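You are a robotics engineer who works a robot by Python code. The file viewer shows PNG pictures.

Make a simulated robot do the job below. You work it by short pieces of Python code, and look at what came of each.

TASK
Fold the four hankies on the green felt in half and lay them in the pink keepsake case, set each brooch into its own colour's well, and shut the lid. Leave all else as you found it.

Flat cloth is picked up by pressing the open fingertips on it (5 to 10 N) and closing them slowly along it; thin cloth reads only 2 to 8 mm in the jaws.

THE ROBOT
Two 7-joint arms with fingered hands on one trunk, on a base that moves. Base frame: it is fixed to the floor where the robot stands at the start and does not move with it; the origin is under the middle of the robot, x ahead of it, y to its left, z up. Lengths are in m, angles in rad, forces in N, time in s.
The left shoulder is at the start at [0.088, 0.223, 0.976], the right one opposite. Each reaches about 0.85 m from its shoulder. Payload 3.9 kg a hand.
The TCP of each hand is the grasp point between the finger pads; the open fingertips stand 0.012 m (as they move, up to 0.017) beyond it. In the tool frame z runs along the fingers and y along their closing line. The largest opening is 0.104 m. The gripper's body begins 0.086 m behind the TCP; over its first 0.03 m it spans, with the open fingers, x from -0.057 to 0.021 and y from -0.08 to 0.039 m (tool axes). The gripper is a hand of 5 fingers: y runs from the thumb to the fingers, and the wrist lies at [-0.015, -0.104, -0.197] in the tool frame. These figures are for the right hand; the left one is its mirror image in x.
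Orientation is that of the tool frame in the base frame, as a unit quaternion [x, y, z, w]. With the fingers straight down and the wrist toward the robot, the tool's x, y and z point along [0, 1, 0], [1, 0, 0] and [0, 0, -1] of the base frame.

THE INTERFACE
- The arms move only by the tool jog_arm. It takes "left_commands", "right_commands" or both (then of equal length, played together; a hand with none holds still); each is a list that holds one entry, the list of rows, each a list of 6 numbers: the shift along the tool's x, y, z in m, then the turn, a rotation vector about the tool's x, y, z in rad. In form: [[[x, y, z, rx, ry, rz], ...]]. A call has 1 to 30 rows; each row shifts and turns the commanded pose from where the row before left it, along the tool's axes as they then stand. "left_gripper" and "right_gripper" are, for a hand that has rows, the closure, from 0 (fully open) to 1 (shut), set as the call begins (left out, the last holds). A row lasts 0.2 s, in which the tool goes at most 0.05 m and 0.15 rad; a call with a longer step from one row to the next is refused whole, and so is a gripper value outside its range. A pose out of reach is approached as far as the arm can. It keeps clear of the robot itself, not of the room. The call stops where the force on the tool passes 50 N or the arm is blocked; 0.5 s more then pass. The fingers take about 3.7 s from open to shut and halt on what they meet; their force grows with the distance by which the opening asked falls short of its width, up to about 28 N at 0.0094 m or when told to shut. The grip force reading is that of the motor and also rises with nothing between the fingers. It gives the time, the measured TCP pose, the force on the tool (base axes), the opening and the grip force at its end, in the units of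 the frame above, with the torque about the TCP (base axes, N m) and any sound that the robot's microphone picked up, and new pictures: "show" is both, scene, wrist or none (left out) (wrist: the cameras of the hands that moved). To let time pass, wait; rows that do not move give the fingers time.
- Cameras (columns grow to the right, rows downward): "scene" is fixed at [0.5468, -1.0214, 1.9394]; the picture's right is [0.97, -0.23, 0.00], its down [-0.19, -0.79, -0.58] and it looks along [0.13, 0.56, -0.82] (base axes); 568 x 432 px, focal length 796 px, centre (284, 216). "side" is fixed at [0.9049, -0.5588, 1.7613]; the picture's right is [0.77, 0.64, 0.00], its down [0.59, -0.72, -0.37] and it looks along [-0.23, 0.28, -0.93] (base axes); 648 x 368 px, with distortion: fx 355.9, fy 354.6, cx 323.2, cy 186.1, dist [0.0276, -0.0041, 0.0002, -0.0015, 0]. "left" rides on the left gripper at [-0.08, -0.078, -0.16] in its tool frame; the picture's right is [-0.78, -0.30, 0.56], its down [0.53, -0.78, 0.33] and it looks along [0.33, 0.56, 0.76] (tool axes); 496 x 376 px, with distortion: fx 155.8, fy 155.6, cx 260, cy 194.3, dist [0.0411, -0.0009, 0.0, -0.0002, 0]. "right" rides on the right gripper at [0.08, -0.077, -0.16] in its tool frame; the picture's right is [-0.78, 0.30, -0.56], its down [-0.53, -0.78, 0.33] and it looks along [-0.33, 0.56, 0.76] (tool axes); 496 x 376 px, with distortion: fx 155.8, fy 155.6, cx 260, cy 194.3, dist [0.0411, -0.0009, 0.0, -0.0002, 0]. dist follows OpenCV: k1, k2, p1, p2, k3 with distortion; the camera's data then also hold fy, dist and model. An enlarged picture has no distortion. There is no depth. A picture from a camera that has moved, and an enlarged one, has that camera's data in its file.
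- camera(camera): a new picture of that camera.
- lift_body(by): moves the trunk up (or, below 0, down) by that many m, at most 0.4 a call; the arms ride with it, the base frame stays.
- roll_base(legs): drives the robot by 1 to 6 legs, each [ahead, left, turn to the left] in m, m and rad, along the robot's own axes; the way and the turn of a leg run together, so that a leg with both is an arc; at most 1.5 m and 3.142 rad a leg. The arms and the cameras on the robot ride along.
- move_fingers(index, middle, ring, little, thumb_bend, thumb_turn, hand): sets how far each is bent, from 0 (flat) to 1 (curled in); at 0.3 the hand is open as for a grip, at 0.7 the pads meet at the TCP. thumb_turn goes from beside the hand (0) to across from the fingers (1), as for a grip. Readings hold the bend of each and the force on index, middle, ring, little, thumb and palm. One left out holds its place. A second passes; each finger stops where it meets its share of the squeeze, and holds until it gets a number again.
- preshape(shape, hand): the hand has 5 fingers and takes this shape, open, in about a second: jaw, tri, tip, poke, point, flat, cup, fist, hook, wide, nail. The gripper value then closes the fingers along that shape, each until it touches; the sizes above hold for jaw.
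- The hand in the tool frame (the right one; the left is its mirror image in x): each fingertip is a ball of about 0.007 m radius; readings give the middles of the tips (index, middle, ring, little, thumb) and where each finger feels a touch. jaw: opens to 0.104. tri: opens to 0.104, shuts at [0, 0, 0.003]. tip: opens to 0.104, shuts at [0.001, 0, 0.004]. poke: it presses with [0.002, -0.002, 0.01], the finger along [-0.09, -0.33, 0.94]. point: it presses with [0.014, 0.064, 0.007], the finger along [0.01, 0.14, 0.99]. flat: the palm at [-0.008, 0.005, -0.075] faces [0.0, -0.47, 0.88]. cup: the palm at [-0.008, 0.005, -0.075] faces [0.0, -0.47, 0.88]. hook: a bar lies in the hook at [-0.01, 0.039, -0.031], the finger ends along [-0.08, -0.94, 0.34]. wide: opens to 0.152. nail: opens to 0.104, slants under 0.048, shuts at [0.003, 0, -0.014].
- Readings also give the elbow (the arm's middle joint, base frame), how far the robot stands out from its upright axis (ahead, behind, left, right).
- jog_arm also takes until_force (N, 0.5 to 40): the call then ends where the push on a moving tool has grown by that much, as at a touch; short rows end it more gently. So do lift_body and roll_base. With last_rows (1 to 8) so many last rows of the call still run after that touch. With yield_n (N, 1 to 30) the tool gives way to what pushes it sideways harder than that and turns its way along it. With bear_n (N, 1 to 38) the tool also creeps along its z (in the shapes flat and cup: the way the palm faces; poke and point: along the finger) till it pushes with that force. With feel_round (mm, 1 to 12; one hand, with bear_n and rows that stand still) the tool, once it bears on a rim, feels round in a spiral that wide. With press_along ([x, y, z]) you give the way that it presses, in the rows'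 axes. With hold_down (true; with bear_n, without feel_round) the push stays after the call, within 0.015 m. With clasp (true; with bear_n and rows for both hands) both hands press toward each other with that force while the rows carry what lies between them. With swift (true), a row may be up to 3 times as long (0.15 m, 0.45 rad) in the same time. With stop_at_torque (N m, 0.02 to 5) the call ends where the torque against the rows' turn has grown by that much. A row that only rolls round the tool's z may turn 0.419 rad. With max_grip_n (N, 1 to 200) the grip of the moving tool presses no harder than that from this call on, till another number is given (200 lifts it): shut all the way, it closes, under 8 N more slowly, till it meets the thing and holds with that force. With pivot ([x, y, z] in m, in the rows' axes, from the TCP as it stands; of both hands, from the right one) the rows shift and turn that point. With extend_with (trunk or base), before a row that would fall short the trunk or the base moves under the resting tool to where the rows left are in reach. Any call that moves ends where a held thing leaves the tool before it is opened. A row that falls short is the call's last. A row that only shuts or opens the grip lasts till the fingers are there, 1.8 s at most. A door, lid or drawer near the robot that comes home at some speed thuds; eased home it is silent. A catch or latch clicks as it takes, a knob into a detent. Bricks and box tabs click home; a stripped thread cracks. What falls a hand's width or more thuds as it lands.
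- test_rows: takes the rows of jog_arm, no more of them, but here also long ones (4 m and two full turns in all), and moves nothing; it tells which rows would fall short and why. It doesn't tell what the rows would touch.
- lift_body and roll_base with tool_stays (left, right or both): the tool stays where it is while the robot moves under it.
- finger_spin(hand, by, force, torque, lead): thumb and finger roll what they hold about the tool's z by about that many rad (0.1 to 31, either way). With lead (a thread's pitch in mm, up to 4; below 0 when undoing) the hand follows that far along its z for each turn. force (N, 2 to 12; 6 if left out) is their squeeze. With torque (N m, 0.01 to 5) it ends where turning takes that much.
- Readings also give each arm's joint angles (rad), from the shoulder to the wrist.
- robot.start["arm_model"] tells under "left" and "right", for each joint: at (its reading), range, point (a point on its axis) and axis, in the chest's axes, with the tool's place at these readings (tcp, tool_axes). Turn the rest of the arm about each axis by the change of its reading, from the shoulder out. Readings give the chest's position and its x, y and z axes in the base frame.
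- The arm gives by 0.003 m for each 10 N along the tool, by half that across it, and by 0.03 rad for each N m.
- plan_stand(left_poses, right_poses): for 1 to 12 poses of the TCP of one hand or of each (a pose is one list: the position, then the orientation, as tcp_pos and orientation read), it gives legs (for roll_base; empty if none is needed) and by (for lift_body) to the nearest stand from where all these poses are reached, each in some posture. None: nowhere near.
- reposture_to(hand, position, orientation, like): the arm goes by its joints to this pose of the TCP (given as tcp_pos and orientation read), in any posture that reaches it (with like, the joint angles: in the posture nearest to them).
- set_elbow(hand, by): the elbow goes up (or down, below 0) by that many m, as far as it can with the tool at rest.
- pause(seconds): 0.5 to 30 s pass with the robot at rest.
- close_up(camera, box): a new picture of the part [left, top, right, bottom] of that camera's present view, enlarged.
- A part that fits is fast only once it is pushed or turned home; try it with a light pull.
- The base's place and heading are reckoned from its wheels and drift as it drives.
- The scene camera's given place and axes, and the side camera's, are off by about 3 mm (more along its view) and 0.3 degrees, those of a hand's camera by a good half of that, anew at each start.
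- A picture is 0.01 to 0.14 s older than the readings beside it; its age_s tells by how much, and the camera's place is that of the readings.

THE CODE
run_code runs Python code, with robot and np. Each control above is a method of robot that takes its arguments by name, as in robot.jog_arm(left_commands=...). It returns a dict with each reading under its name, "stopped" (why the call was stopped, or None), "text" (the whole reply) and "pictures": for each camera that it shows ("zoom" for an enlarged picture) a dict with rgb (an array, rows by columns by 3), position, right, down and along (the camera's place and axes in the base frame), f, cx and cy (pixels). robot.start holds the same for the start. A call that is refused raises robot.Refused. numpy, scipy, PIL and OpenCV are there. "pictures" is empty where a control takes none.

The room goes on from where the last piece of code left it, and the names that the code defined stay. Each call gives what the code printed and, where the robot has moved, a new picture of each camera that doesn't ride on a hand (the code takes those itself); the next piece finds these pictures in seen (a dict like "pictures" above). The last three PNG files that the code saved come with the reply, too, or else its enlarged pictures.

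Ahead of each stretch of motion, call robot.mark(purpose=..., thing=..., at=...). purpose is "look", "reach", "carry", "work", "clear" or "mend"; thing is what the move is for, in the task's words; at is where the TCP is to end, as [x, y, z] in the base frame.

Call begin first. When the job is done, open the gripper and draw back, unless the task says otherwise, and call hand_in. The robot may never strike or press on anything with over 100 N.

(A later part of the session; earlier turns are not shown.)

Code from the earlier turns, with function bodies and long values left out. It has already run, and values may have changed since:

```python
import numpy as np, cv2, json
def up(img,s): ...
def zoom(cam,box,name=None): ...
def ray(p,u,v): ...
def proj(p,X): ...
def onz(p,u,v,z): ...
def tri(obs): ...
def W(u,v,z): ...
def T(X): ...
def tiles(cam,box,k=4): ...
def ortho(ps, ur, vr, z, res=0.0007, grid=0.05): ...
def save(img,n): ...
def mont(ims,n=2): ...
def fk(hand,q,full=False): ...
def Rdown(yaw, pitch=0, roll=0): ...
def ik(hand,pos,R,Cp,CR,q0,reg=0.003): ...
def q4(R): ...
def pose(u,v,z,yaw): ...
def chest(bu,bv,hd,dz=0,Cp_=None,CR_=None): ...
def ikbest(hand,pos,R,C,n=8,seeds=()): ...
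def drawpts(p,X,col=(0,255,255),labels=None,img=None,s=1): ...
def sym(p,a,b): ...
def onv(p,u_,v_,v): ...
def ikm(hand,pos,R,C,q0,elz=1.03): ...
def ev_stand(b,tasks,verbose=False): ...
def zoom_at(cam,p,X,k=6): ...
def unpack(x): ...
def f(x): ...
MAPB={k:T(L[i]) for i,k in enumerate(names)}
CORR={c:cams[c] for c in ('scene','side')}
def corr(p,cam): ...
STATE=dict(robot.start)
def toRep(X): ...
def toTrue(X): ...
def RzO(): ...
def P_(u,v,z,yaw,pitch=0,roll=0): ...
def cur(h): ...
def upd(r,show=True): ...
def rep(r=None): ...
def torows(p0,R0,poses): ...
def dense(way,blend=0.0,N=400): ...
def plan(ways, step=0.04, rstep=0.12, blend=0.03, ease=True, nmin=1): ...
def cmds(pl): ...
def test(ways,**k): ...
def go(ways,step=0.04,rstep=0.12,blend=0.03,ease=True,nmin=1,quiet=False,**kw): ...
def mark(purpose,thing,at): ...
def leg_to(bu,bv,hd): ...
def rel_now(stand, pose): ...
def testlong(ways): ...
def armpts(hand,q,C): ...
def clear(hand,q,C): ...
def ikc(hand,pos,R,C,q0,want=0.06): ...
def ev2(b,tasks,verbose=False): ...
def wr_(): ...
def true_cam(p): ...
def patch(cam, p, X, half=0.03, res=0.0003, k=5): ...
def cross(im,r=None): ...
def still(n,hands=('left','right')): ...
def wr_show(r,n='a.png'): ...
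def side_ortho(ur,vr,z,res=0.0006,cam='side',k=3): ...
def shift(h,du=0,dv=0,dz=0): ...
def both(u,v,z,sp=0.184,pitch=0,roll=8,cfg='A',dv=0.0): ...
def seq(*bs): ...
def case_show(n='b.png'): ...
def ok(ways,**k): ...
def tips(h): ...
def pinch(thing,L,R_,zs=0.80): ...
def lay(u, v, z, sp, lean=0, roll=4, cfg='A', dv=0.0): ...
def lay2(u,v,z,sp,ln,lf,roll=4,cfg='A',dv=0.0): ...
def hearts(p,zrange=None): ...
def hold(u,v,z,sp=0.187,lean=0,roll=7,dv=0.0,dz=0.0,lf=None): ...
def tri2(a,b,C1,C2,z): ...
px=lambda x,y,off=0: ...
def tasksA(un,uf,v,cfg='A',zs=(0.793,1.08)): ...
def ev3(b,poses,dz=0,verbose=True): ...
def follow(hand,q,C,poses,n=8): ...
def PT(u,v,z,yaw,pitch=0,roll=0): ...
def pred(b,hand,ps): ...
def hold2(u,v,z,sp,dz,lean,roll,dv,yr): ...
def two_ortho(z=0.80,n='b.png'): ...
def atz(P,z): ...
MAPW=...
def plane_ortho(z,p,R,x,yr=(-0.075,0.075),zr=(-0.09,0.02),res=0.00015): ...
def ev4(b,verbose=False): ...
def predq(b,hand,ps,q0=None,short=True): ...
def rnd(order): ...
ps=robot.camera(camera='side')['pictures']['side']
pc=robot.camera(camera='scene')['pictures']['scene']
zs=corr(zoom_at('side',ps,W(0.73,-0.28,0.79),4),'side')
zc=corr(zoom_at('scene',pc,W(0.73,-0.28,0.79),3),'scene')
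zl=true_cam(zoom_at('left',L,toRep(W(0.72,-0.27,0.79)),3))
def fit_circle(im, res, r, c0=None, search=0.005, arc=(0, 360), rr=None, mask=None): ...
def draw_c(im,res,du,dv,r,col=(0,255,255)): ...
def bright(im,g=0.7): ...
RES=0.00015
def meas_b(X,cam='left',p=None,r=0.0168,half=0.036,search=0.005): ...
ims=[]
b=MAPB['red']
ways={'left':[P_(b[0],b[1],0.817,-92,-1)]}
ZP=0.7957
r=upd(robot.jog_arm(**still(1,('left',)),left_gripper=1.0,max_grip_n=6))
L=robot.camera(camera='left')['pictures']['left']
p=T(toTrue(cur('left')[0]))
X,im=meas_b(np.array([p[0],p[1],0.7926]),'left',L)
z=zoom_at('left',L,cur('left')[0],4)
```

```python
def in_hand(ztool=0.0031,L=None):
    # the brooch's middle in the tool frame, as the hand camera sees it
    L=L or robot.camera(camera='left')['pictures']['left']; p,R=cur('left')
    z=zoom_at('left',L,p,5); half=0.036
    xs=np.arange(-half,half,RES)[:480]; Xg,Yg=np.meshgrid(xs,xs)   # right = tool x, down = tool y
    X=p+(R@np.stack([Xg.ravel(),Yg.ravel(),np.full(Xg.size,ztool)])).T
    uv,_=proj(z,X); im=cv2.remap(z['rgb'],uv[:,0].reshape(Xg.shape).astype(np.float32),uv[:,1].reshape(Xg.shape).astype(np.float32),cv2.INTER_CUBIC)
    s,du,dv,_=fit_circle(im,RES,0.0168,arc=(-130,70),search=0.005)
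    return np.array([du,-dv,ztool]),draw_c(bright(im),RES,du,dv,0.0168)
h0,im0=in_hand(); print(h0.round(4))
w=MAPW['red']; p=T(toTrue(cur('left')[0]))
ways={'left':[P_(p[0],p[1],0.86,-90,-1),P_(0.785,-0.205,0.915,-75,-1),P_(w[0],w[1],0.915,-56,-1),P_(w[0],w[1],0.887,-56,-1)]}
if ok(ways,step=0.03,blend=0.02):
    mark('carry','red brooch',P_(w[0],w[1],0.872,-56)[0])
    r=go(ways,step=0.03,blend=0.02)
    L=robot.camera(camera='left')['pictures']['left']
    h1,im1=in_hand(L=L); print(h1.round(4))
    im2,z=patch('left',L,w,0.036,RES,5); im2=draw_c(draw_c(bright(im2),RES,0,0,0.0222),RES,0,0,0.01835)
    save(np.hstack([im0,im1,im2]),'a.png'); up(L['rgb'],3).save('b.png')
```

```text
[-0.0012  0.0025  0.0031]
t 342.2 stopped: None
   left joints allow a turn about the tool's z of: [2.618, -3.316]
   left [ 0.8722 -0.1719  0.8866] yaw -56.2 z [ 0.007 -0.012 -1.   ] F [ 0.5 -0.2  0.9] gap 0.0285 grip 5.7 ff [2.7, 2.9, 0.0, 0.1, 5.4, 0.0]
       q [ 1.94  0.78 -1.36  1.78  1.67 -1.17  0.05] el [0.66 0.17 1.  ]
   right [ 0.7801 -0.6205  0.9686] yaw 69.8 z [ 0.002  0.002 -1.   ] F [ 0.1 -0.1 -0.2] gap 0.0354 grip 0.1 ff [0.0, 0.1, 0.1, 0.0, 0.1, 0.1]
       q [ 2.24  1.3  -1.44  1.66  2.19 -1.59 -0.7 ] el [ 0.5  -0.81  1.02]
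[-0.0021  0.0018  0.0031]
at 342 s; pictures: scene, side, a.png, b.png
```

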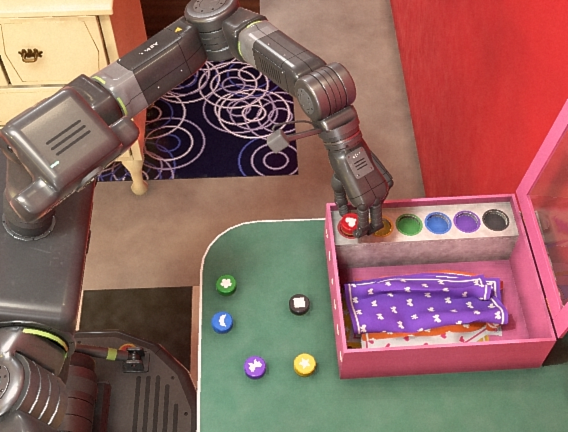

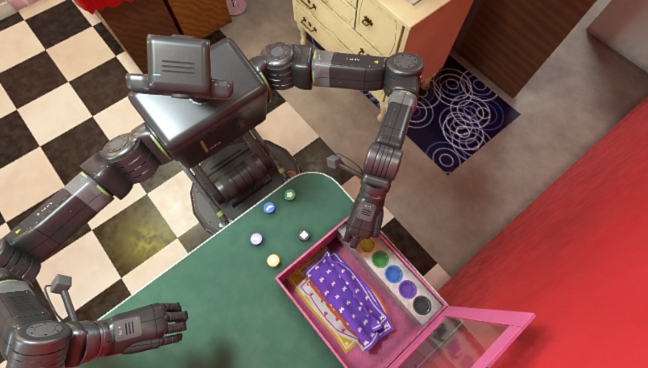

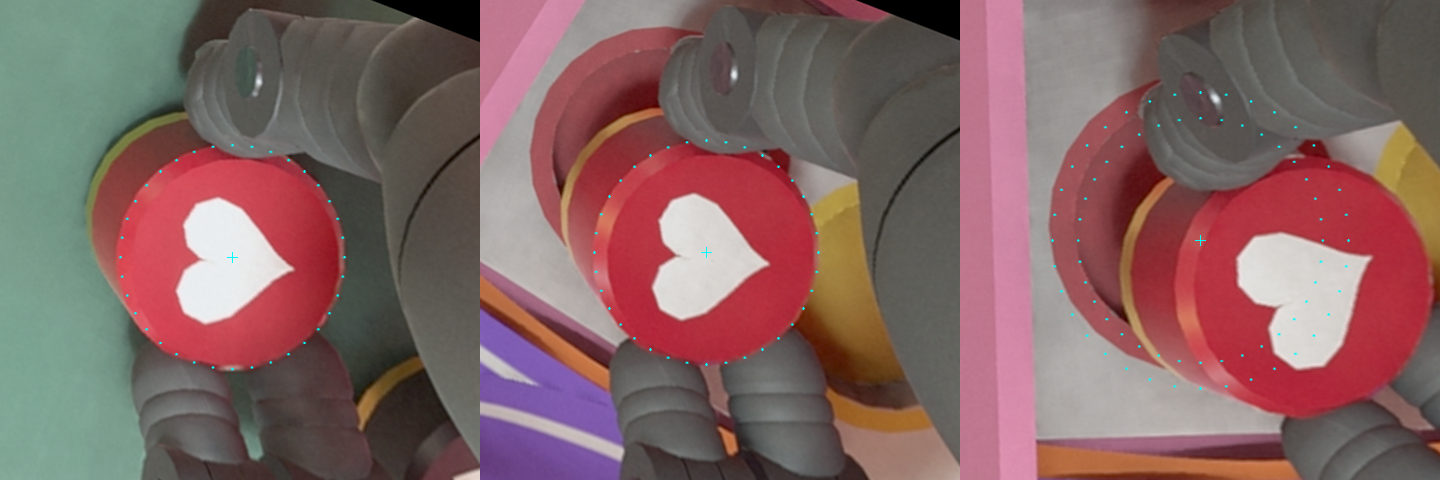

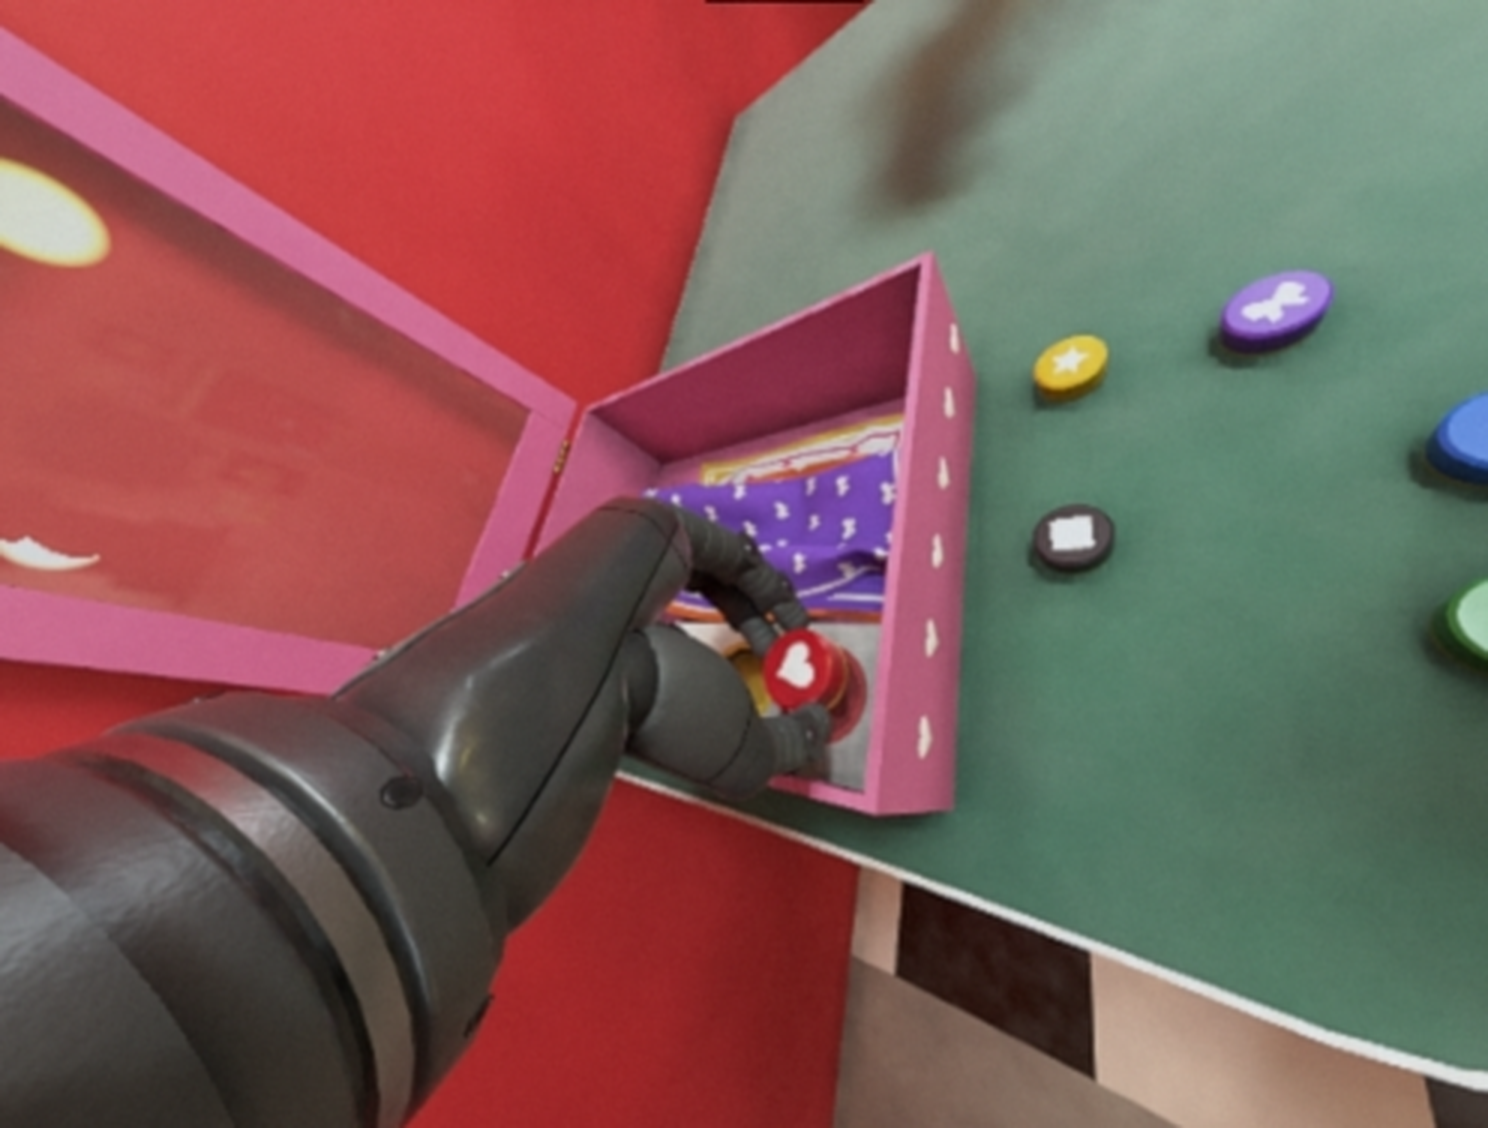

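```python
def meas_w(w,L,cam='left',arc=None,search=0.004):
    im,z=patch(cam,L,w,0.036,RES,5 if cam=='left' else 6)
    c=T(z['position']); a=np.degrees(np.arctan2(c[1]-w[1],c[0]-w[0]))
    arc=arc or (a-35,a+90)
    s,du,dv,_=fit_circle(im,RES,0.0222,arc=arc,search=search)
    s2,du2,dv2,_=fit_circle(im,RES,0.01835,arc=arc,search=0.0015,c0=(du,dv))
    im=draw_c(draw_c(bright(im),RES,du,dv,0.0222),RES,du2,dv2,0.01835,(255,255,0))
    return np.array([w[0]+du,w[1]+dv,w[2]]),np.array([w[0]+du2,w[1]+dv2,w[2]]),im
def held_at(h):
    p,R=cur('left'); return T(toTrue(p+R@h))
w1,w2,imw=meas_w(w,L); print(w1.round(4),w2.round(4),'held',held_at(h1).round(4))
# bottom rim
hb=held_at(h1)-[0,0,0.0095]
im,z=patch('left',L,hb,0.036,RES,5); c=T(z['position']); a=np.degrees(np.arctan2(c[1]-w[1],c[0]-w[0]))
s,du,dv,_=fit_circle(im,RES,0.0170,arc=(a-25,a+80),search=0.002); print('bottom',(hb+[du,dv,0]).round(4)); imb=draw_c(bright(im),RES,du,dv,0.017)
pc=robot.camera(camera='scene')['pictures']['scene']
ims=[imw,imb]
X,im=meas_b(held_at(h1),'scene',pc,search=0.003); print('scene brooch',X.round(4)); ims.append(im)
for c_ in ['red','green','blue']:
    a1,a2,im=meas_w(MAPW[c_],pc,'scene',arc=(0,360) if c_!='red' else (180,300)); print(c_,a1.round(4),a2.round(4)); ims.append(im)
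save(mont(ims,3),'a.png')
```

```text
[ 0.8714 -0.1687  0.86  ] [ 0.8713 -0.1687  0.86  ] held [ 0.8715 -0.1746  0.8835]
bottom [ 0.8694 -0.1742  0.874 ]
scene brooch [ 0.8706 -0.1759  0.8835]
red [ 0.8716 -0.1714  0.86  ] [ 0.8715 -0.1714  0.86  ]
green [ 0.9678 -0.1694  0.86  ] [ 0.9676 -0.1697  0.86  ]
blue [ 1.0158 -0.1685  0.86  ] [ 1.0156 -0.1687  0.86  ]
at 342 s; pictures: a.png
```

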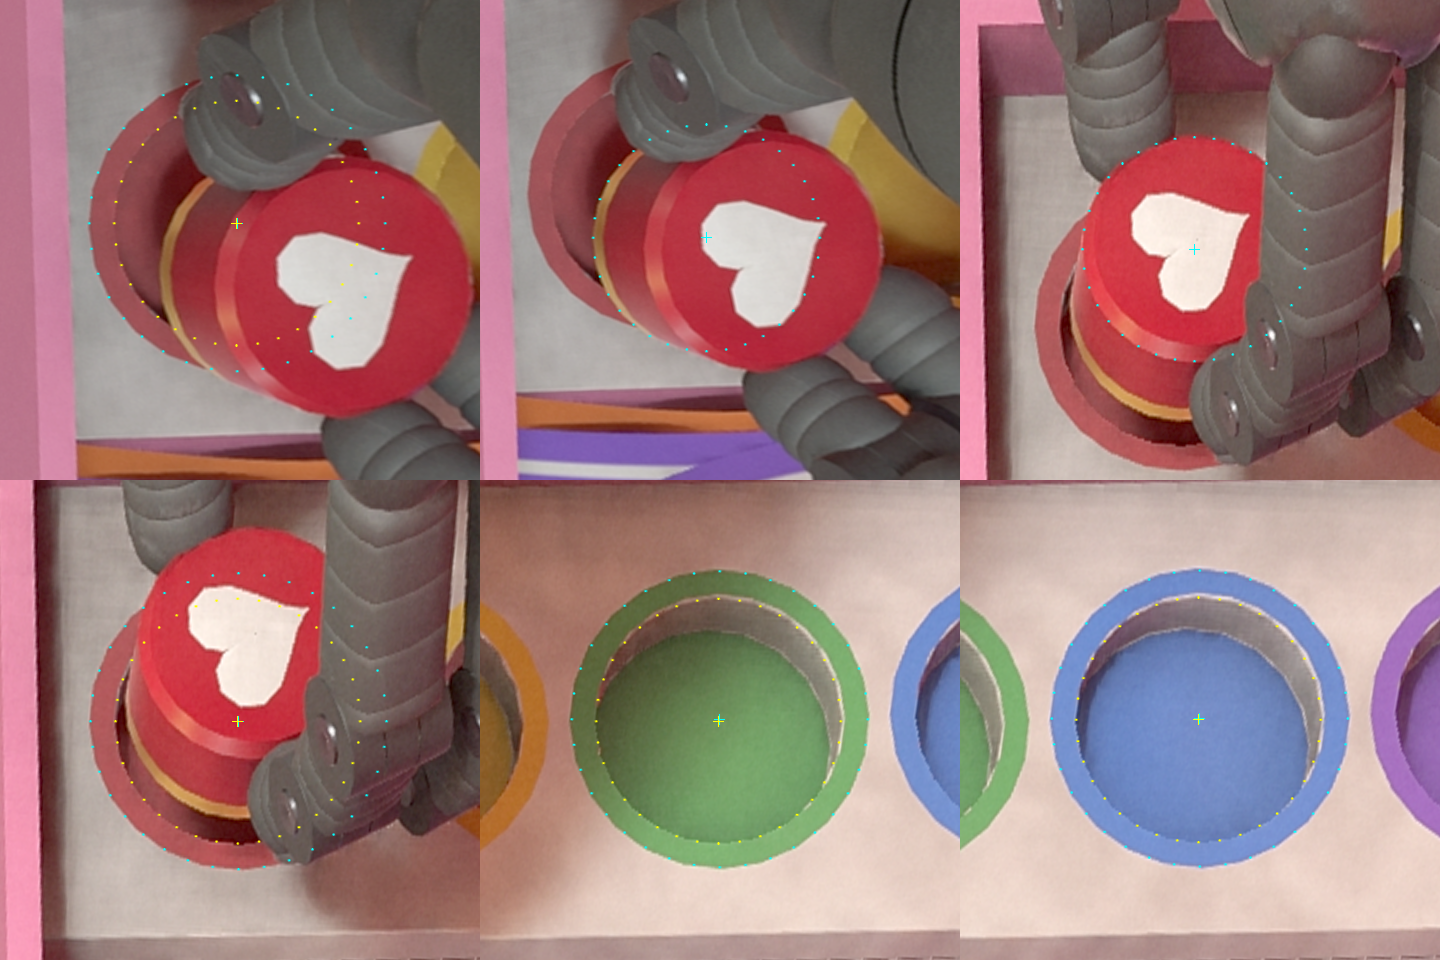

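```python
p=T(toTrue(cur('left')[0]))
ways={'left':[shift('left',0.0012,0.0056,0.881-p[2]),shift('left',0.0012,0.0056,0.8722-p[2])]}
r=go(ways,step=0.005,blend=0.002)
L=robot.camera(camera='left')['pictures']['left']; pc=robot.camera(camera='scene')['pictures']['scene']
print(r.get('left_touch'))
h2,im1=in_hand(L=L); print(h2.round(4),held_at(h2).round(4))
w1,w2,imw=meas_w(w,L); print(w1.round(4),w2.round(4))
a1,a2,im=meas_w(w,pc,'scene',arc=(180,300)); print(a1.round(4))
save(np.hstack([im1,imw,im]),'a.png')
```

```text
t 343.5 stopped: None
   left joints allow a turn about the tool's z of: [2.618, -3.316]
   left [ 0.8736 -0.1666  0.8727] yaw -56.4 z [ 0.005 -0.013 -1.   ] F [ 0.2 -0.6  0.3] gap 0.0285 grip 5.7 ff [2.7, 2.8, 0.1, 0.0, 5.5, 0.1]
       q [ 1.91  0.8  -1.36  1.79  1.65 -1.15  0.03] el [0.65 0.17 1.  ]
   right [ 0.7803 -0.6206  0.9684] yaw 69.8 z [ 0.002  0.002 -1.   ] F [ 0.1  0.  -0.2] gap 0.0354 grip 0.0 ff [0.0, 0.0, 0.1, 0.0, 0.0, 0.0]
       q [ 2.24  1.3  -1.44  1.66  2.19 -1.59 -0.7 ] el [ 0.5  -0.81  1.02]
[[-0.0065, 0.0163, 0.0041], [0.0062, 0.0137, 0.0046], None, None, [-0.0012, -0.0167, 0.0026]]
[-0.0021  0.0018  0.0031] [ 0.8729 -0.1693  0.8696]
[ 0.8714 -0.1688  0.86  ] [ 0.8713 -0.1687  0.86  ]
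[ 0.8715 -0.1713  0.86  ]
at 344 s; pictures: scene, side, a.png
```

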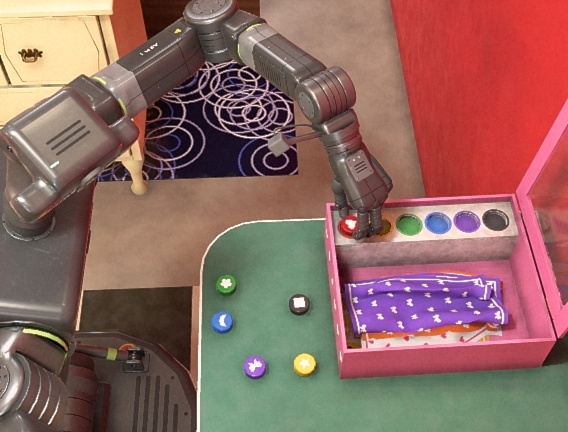

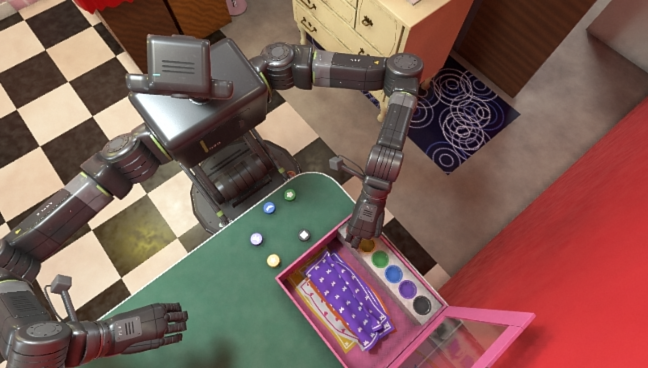

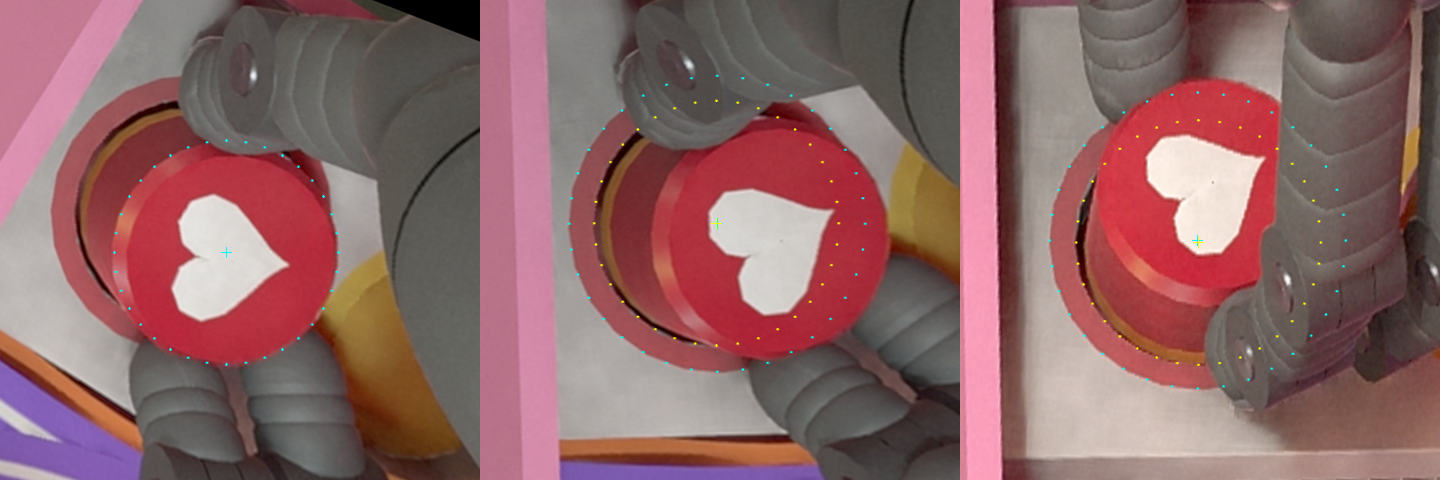

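```python
r=go({'left':[shift('left',0,0,-0.0022)]},quiet=True); print(T(toTrue(cur('left')[0])).round(4),STATE['left_ft_force'],STATE['left_finger forces'])
mark('clear','red brooch',shift('left',0,0,0.04)[0])
r=upd(robot.jog_arm(**still(1,('left',)),left_gripper=0.63))
L=robot.camera(camera='left')['pictures']['left']; pc=robot.camera(camera='scene')['pictures']['scene']
w1,w2,imw=meas_w(w,L); print(w1.round(4),w2.round(4))
a1,a2,im=meas_w(w,pc,'scene',arc=(180,300)); print(a1.round(4))
save(np.hstack([imw,im]),'a.png')
```

```text
[ 0.8736 -0.1665  0.8721] [0.5, -0.6, 3.1] [2.7, 2.9, 0.1, 0.0, 7.6, 0.0]
t 345.2 stopped: None
   left joints allow a turn about the tool's z of: [2.618, -3.316]
   left [ 0.8738 -0.1665  0.8718] yaw -56.4 z [ 0.007 -0.012 -1.   ] F [ 0.9 -0.8  3.2] gap 0.0382 grip 0.1 ff [0.0, 0.8, 0.0, 0.0, 1.2, 0.1]
       q [ 1.91  0.8  -1.36  1.79  1.65 -1.15  0.03] el [0.65 0.17 1.  ]
   right [ 0.7802 -0.6207  0.9684] yaw 69.8 z [ 0.002  0.002 -1.   ] F [ 0.1 -0.1 -0.3] gap 0.0354 grip 0.0 ff [0.0, 0.0, 0.1, 0.0, 0.0, 0.0]
       q [ 2.24  1.3  -1.44  1.66  2.19 -1.59 -0.7 ] el [ 0.5  -0.81  1.02]
[ 0.8722 -0.1676  0.86  ] [ 0.872  -0.1676  0.86  ]
[ 0.8724 -0.1704  0.86  ]
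at 345 s; pictures: scene, side, a.png
```

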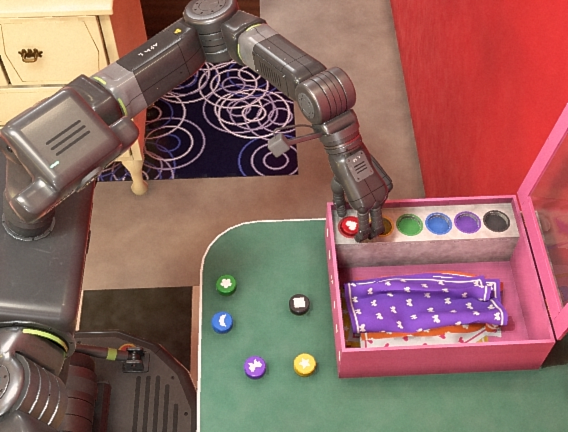

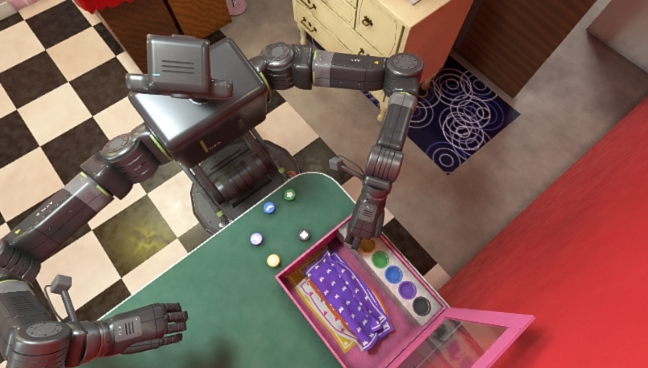

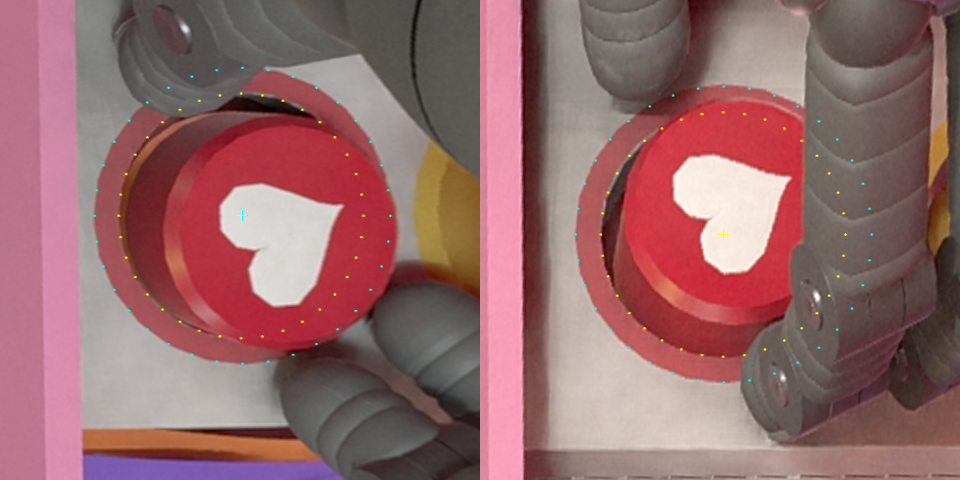

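```python
ps=robot.camera(camera='side')['pictures']['side']; Rr=robot.camera(camera='right')['pictures']['right']
Xw=W(0.8724,-0.1704,0.865)
def crop_at(z,X,half):
    uv=proj(z,X)[0][0]; h,w_=z['rgb'].shape[:2]
    M=np.array([[300/half,0,300-uv[0]*300/half],[0,300/half,300-uv[1]*300/half]])
    return cv2.warpAffine(z['rgb'],M,(600,600),flags=cv2.INTER_CUBIC)
def look_at(X,cams=('left','scene','side','right'),size=0.04):
    ims=[]
    for cam in cams:
        p=robot.camera(camera=cam)['pictures'][cam]; Xw=W(*X)
        z=corr(zoom_at(cam,p,Xw,6),cam) if cam in CORR else true_cam(zoom_at(cam,p,toRep(Xw),6))
        dist=proj(z,Xw)[1][0]
        ims.append(bright(crop_at(z,Xw,size*z['f']/dist)))
    return ims
save(mont(look_at([0.8724,-0.1704,0.865]),2),'a.png')
print(STATE['left_bend'],STATE['left_fingertips'],STATE['left_touch'])
```

```text
[0.56, 0.57, 1.0, 1.0, 0.52, 1.0] [[-0.0097, 0.0267, 0.0043], [0.0089, 0.0242, 0.0049], [0.0251, -0.0036, -0.0666], [0.0371, -0.0052, -0.0716], [-0.0011, -0.0285, 0.0026]] [None, [0.0132, 0.0222, 0.0113], None, None, [-0.0042, -0.032, 0.011]]
at 348 s; pictures: a.png
```

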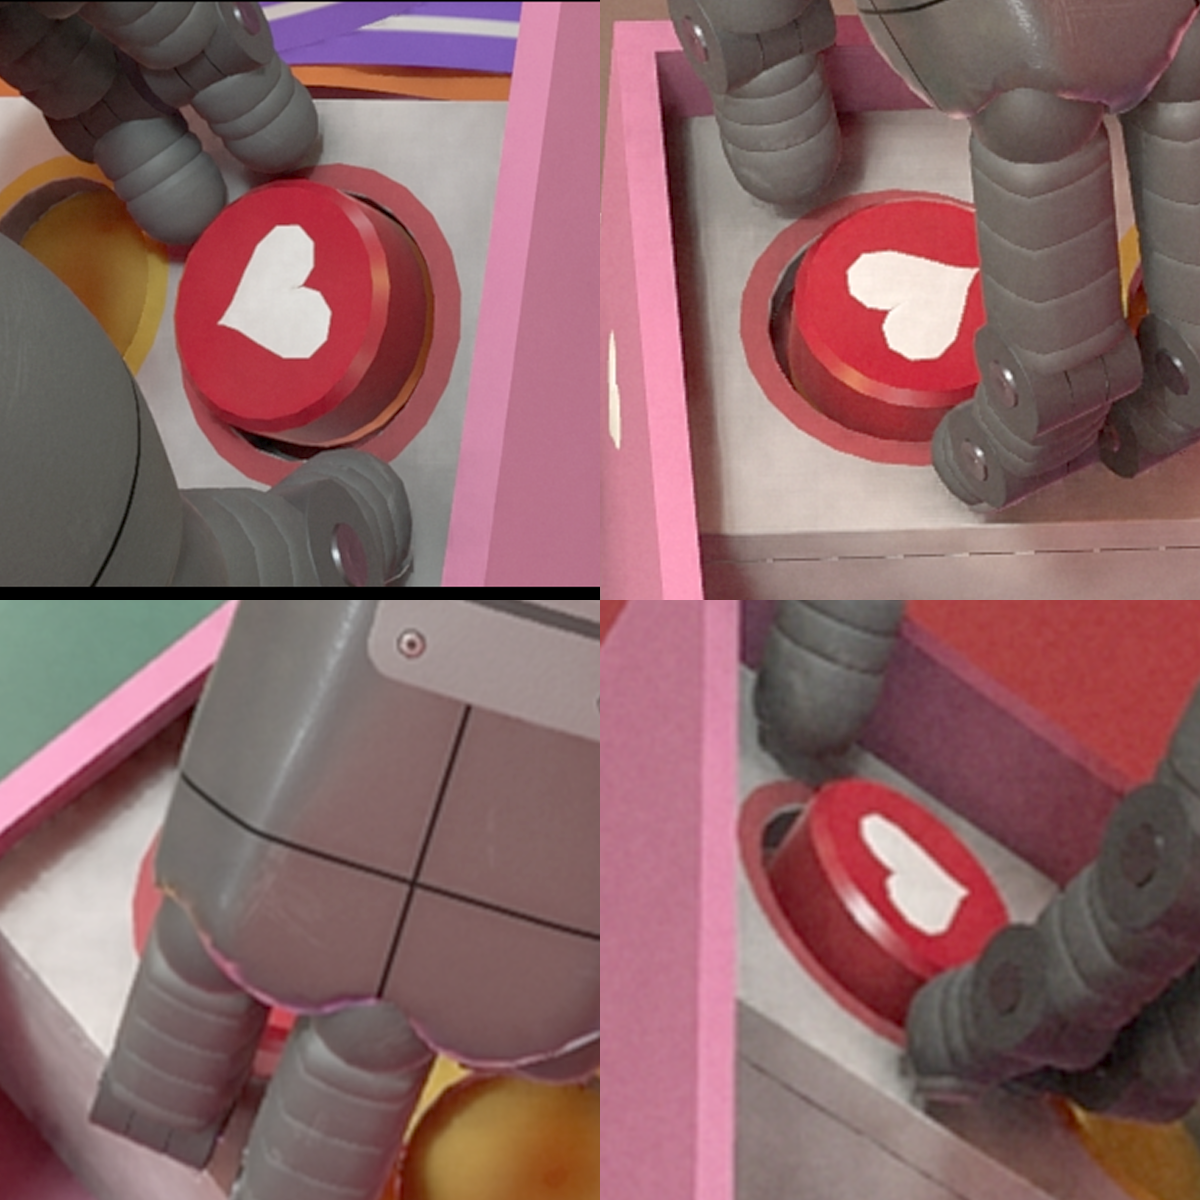

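```python
def tshift(dx,dy,dzw,base=None):
    p,R=base or cur('left'); x=R[:,0].copy(); y=R[:,1].copy(); x[2]=0; y[2]=0
    return (p+x*dx+y*dy+np.array([0,0,dzw]),R)
b0=cur('left')
mark('work','red brooch',tshift(0,0.017,0.006)[0])
r=go({'left':[tshift(0,0.001,0.014),tshift(0,0.008,0.019),tshift(0,0.0155,0.017)]},step=0.012,blend=0.003,quiet=True)
r=go({'left':[tshift(0,0.0175,0.0045,b0)]},step=0.003,ease=False,until_force=3)
print(STATE['left_touch'])
save(mont(look_at([0.8724,-0.1704,0.865],('left','scene','right')),3),'a.png')
```

```text
t 350.4 stopped: stopped in row 4 (left hand): the force on the tool changed by as much as was asked; the commanded pose now lies on the row's line, as far along as the tool got
   left joints allow a turn about the tool's z of: [2.443, -3.316] | stopped in row 4 (left hand): the force on the tool changed by as much as was asked; the commanded pose now lies on the row's line, as far along as the tool got
   left [ 0.8829 -0.1803  0.8817] yaw -56.4 z [ 0.005 -0.011 -1.   ] F [ 0.  -0.6  1.9] gap 0.0366 grip 0.1 ff [0.1, 0.0, 0.1, 0.1, 1.1, 0.0]
       q [ 1.92  0.74 -1.35  1.74  1.65 -1.17  0.04] el [0.66 0.16 1.  ]
   right [ 0.7803 -0.6206  0.9685] yaw 69.8 z [ 0.002  0.002 -1.   ] F [ 0.2 -0.1 -0.4] gap 0.0354 grip 0.0 ff [0.0, 0.0, 0.0, 0.0, 0.0, 0.1]
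       q [ 2.25  1.3  -1.44  1.66  2.19 -1.59 -0.7 ] el [ 0.5  -0.81  1.02]
[None, None, None, None, [-0.0034, -0.0306, 0.0119]]
at 351 s; pictures: scene, side, a.png
```

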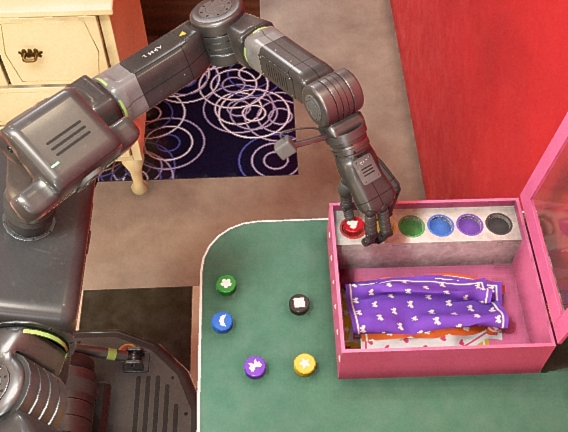

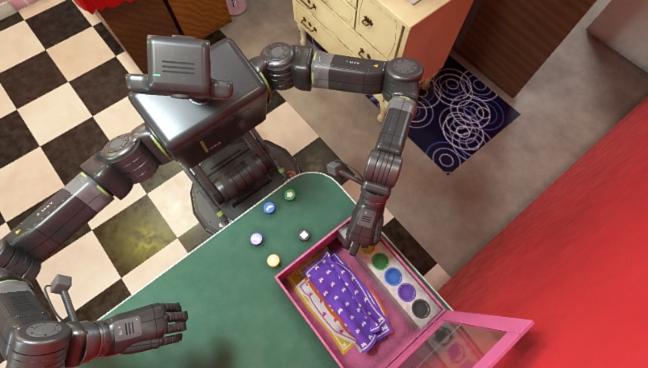

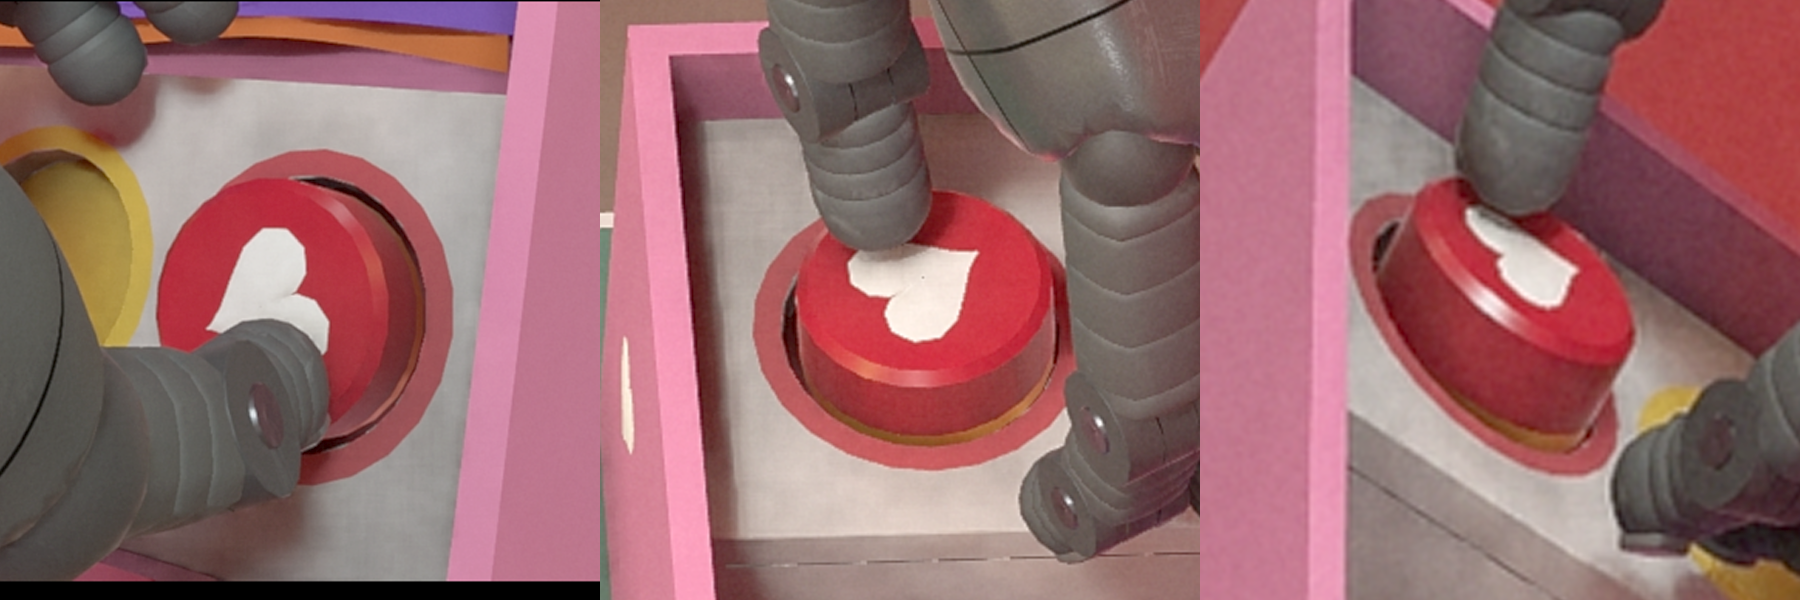

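```python
L=robot.camera(camera='left')['pictures']['left']; pc=robot.camera(camera='scene')['pictures']['scene']; ps=robot.camera(camera='side')['pictures']['side']
ims=[]
for c_ in ['red','green','blue','purple','black']:
    a1,a2,im=meas_w(MAPW[c_]+[0.002,-0.002,0],pc,'scene',arc=(0,360) if c_!='red' else (170,330),search=0.007); print(c_,a1.round(4),((a1-MAPW[c_])*1000).round(1)); ims.append(im)
a1,a2,im=meas_w(MAPW['red']+[0.002,0.002,0],L); print('left red',a1.round(4)); ims.append(im)
save(mont(ims,3),'a.png')
ims=look_at([0.8735,-0.171,0.863],('left','scene','right'),0.026)
save(np.hstack(ims),'b.png')
```

```text
red [ 0.8771 -0.1737  0.86  ] [ 5.2 -2.4  0. ]
green [ 0.9733 -0.1744  0.86  ] [ 5.4 -4.8  0. ]
blue [ 1.0213 -0.1748  0.86  ] [ 5.4 -6.   0. ]
purple [ 1.0694 -0.1752  0.86  ] [ 5.5 -7.3  0. ]
black [ 1.1174 -0.1756  0.86  ] [ 5.4 -8.6  0. ]
left red [ 0.8768 -0.171   0.86  ]
at 353 s; pictures: a.png, b.png
```

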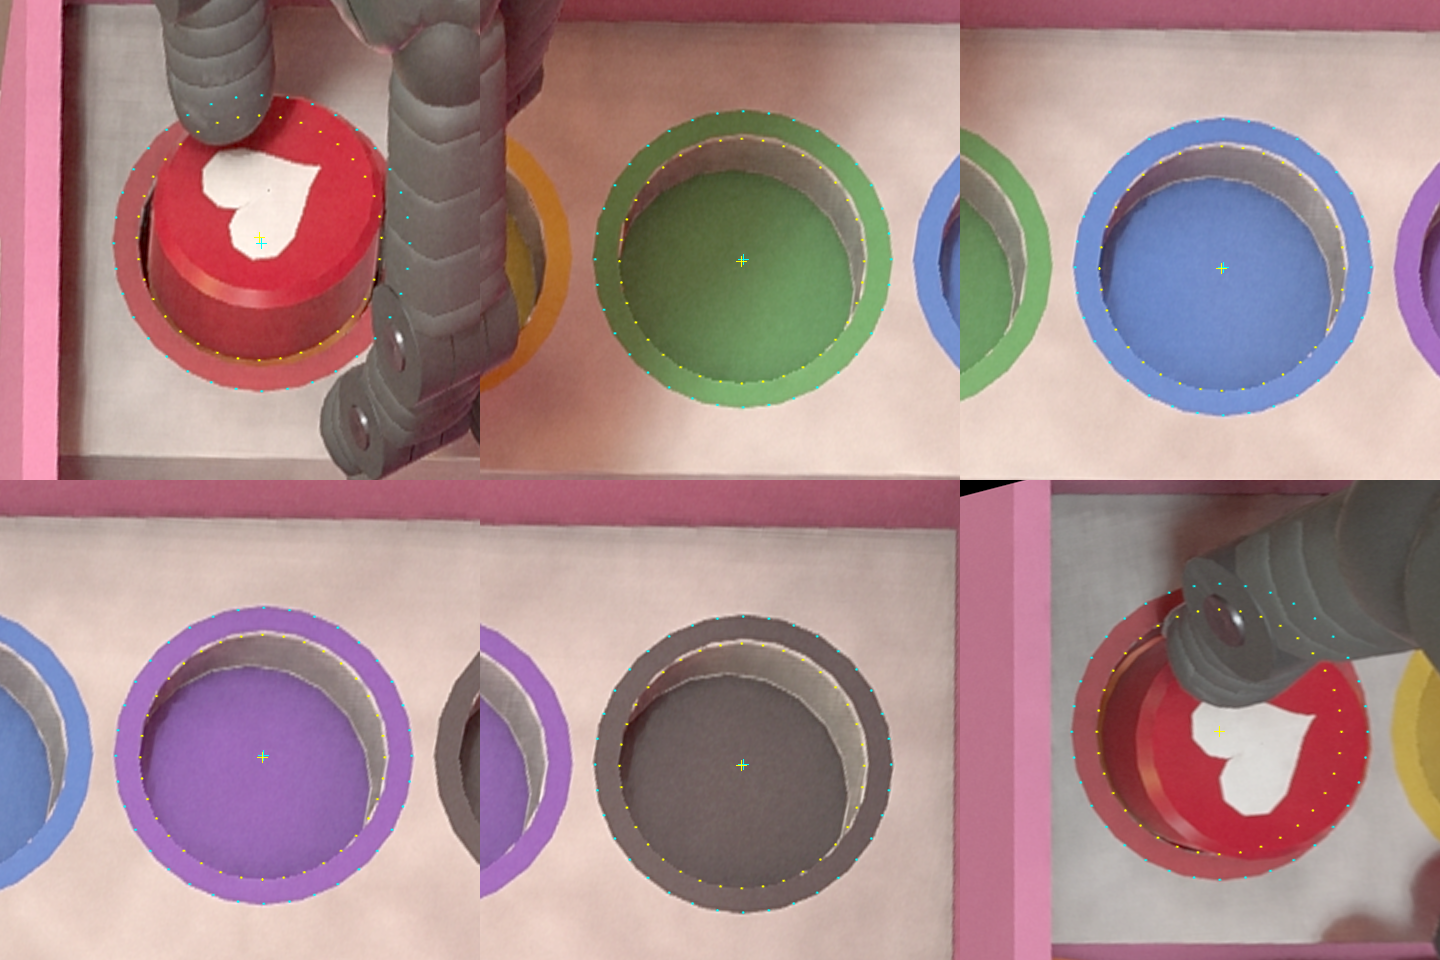

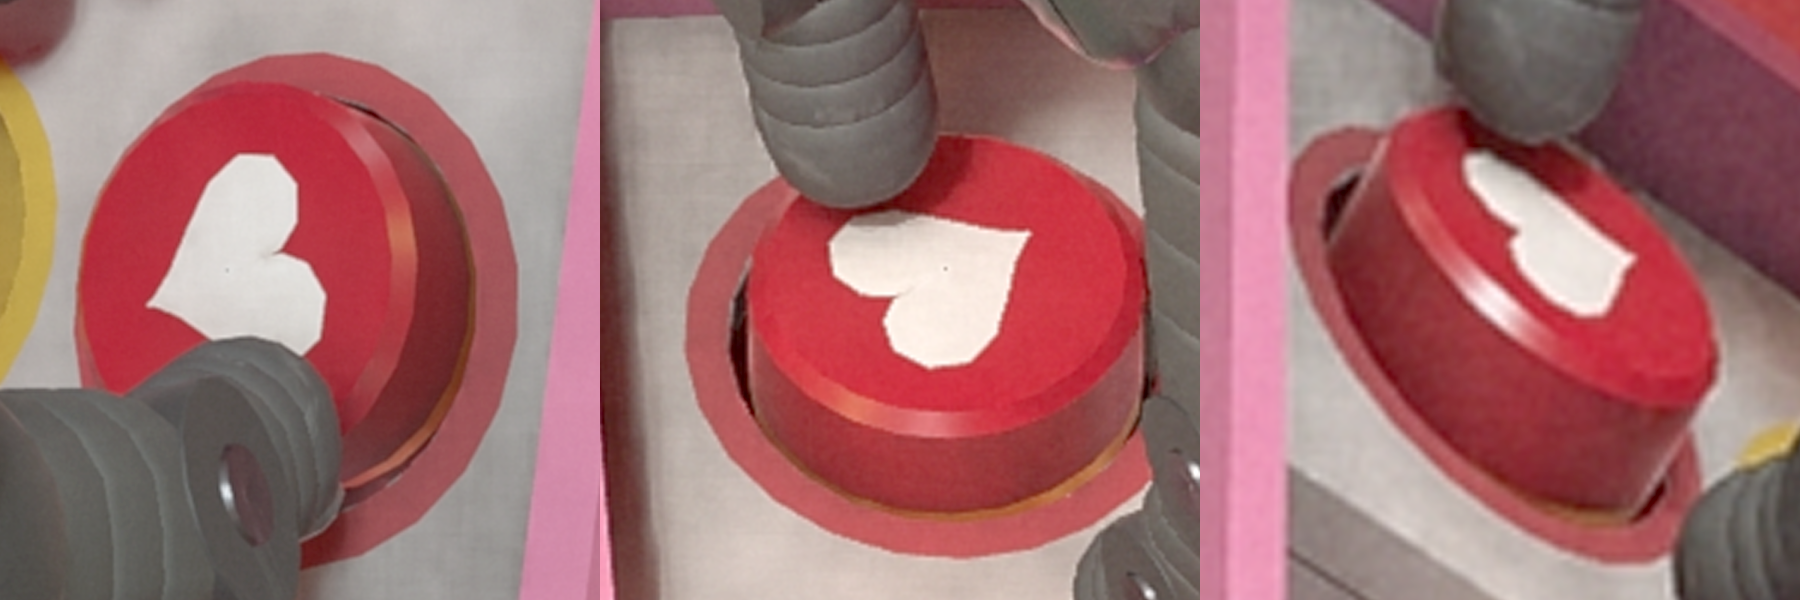

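```python
th=tips('left')[4]; print(th.round(4))
tgt=np.array([0.8771,-0.1737])+[0.0005,0.002]
du,dv=tgt-th[:2]; print(du,dv)
r=go({'left':[shift('left',du*0.1,dv*0.1,0.006),shift('left',du,dv,0.009)]},step=0.006,blend=0.002)
def wells_now(cs=('green','blue','purple','black'),guess=None):
    pc=robot.camera(camera='scene')['pictures']['scene']; out={}
    for c_ in cs:
        a1,a2,im=meas_w((guess or WN)[c_],pc,'scene',arc=(0,360),search=0.005); out[c_]=a1
    return out
WN={'red':np.array([0.8771,-0.1737,0.86]),'yellow':np.array([0.9252,-0.174,0.86]),'green':np.array([0.9733,-0.1744,0.86]),'blue':np.array([1.0213,-0.1748,0.86]),'purple':np.array([1.0694,-0.1752,0.86]),'black':np.array([1.1174,-0.1756,0.86])}
ims=look_at([0.877,-0.173,0.863],('left','scene','right'),0.028)
print(wells_now(('green','black')))
ims+=look_at([0.877,-0.173,0.863],('left','scene','right'),0.028)
print(wells_now(('green','black')))
save(mont(ims,3),'a.png')
```

```text
[ 0.8681 -0.1574  0.8784]
0.009450811467004105 -0.014252730986348161
t 354.5 stopped: None
   left joints allow a turn about the tool's z of: [1.745, -3.316]
   left [ 0.8926 -0.1947  0.8904] yaw -56.4 z [ 0.007 -0.012 -1.   ] F [-0.4 -0.6  0.1] gap 0.0373 grip 0.0 ff [0.1, 0.0, 0.0, 0.0, 0.0, 0.0]
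       q [ 1.94  0.69 -1.35  1.68  1.65 -1.18  0.04] el [0.68 0.14 1.  ]
   right [ 0.7802 -0.6206  0.9685] yaw 69.8 z [ 0.002  0.002 -1.   ] F [ 0.2 -0.1 -0.4] gap 0.0354 grip 0.0 ff [0.0, 0.0, 0.1, 0.1, 0.1, 0.1]
       q [ 2.25  1.3  -1.44  1.66  2.19 -1.59 -0.7 ] el [ 0.5  -0.81  1.02]
{'green': array([ 0.9733, -0.1744,  0.86  ]), 'black': array([ 1.1174, -0.1756,  0.86  ])}
{'green': array([ 0.9733, -0.1744,  0.86  ]), 'black': array([ 1.1174, -0.1756,  0.86  ])}
at 354 s; pictures: scene, side, a.png
```

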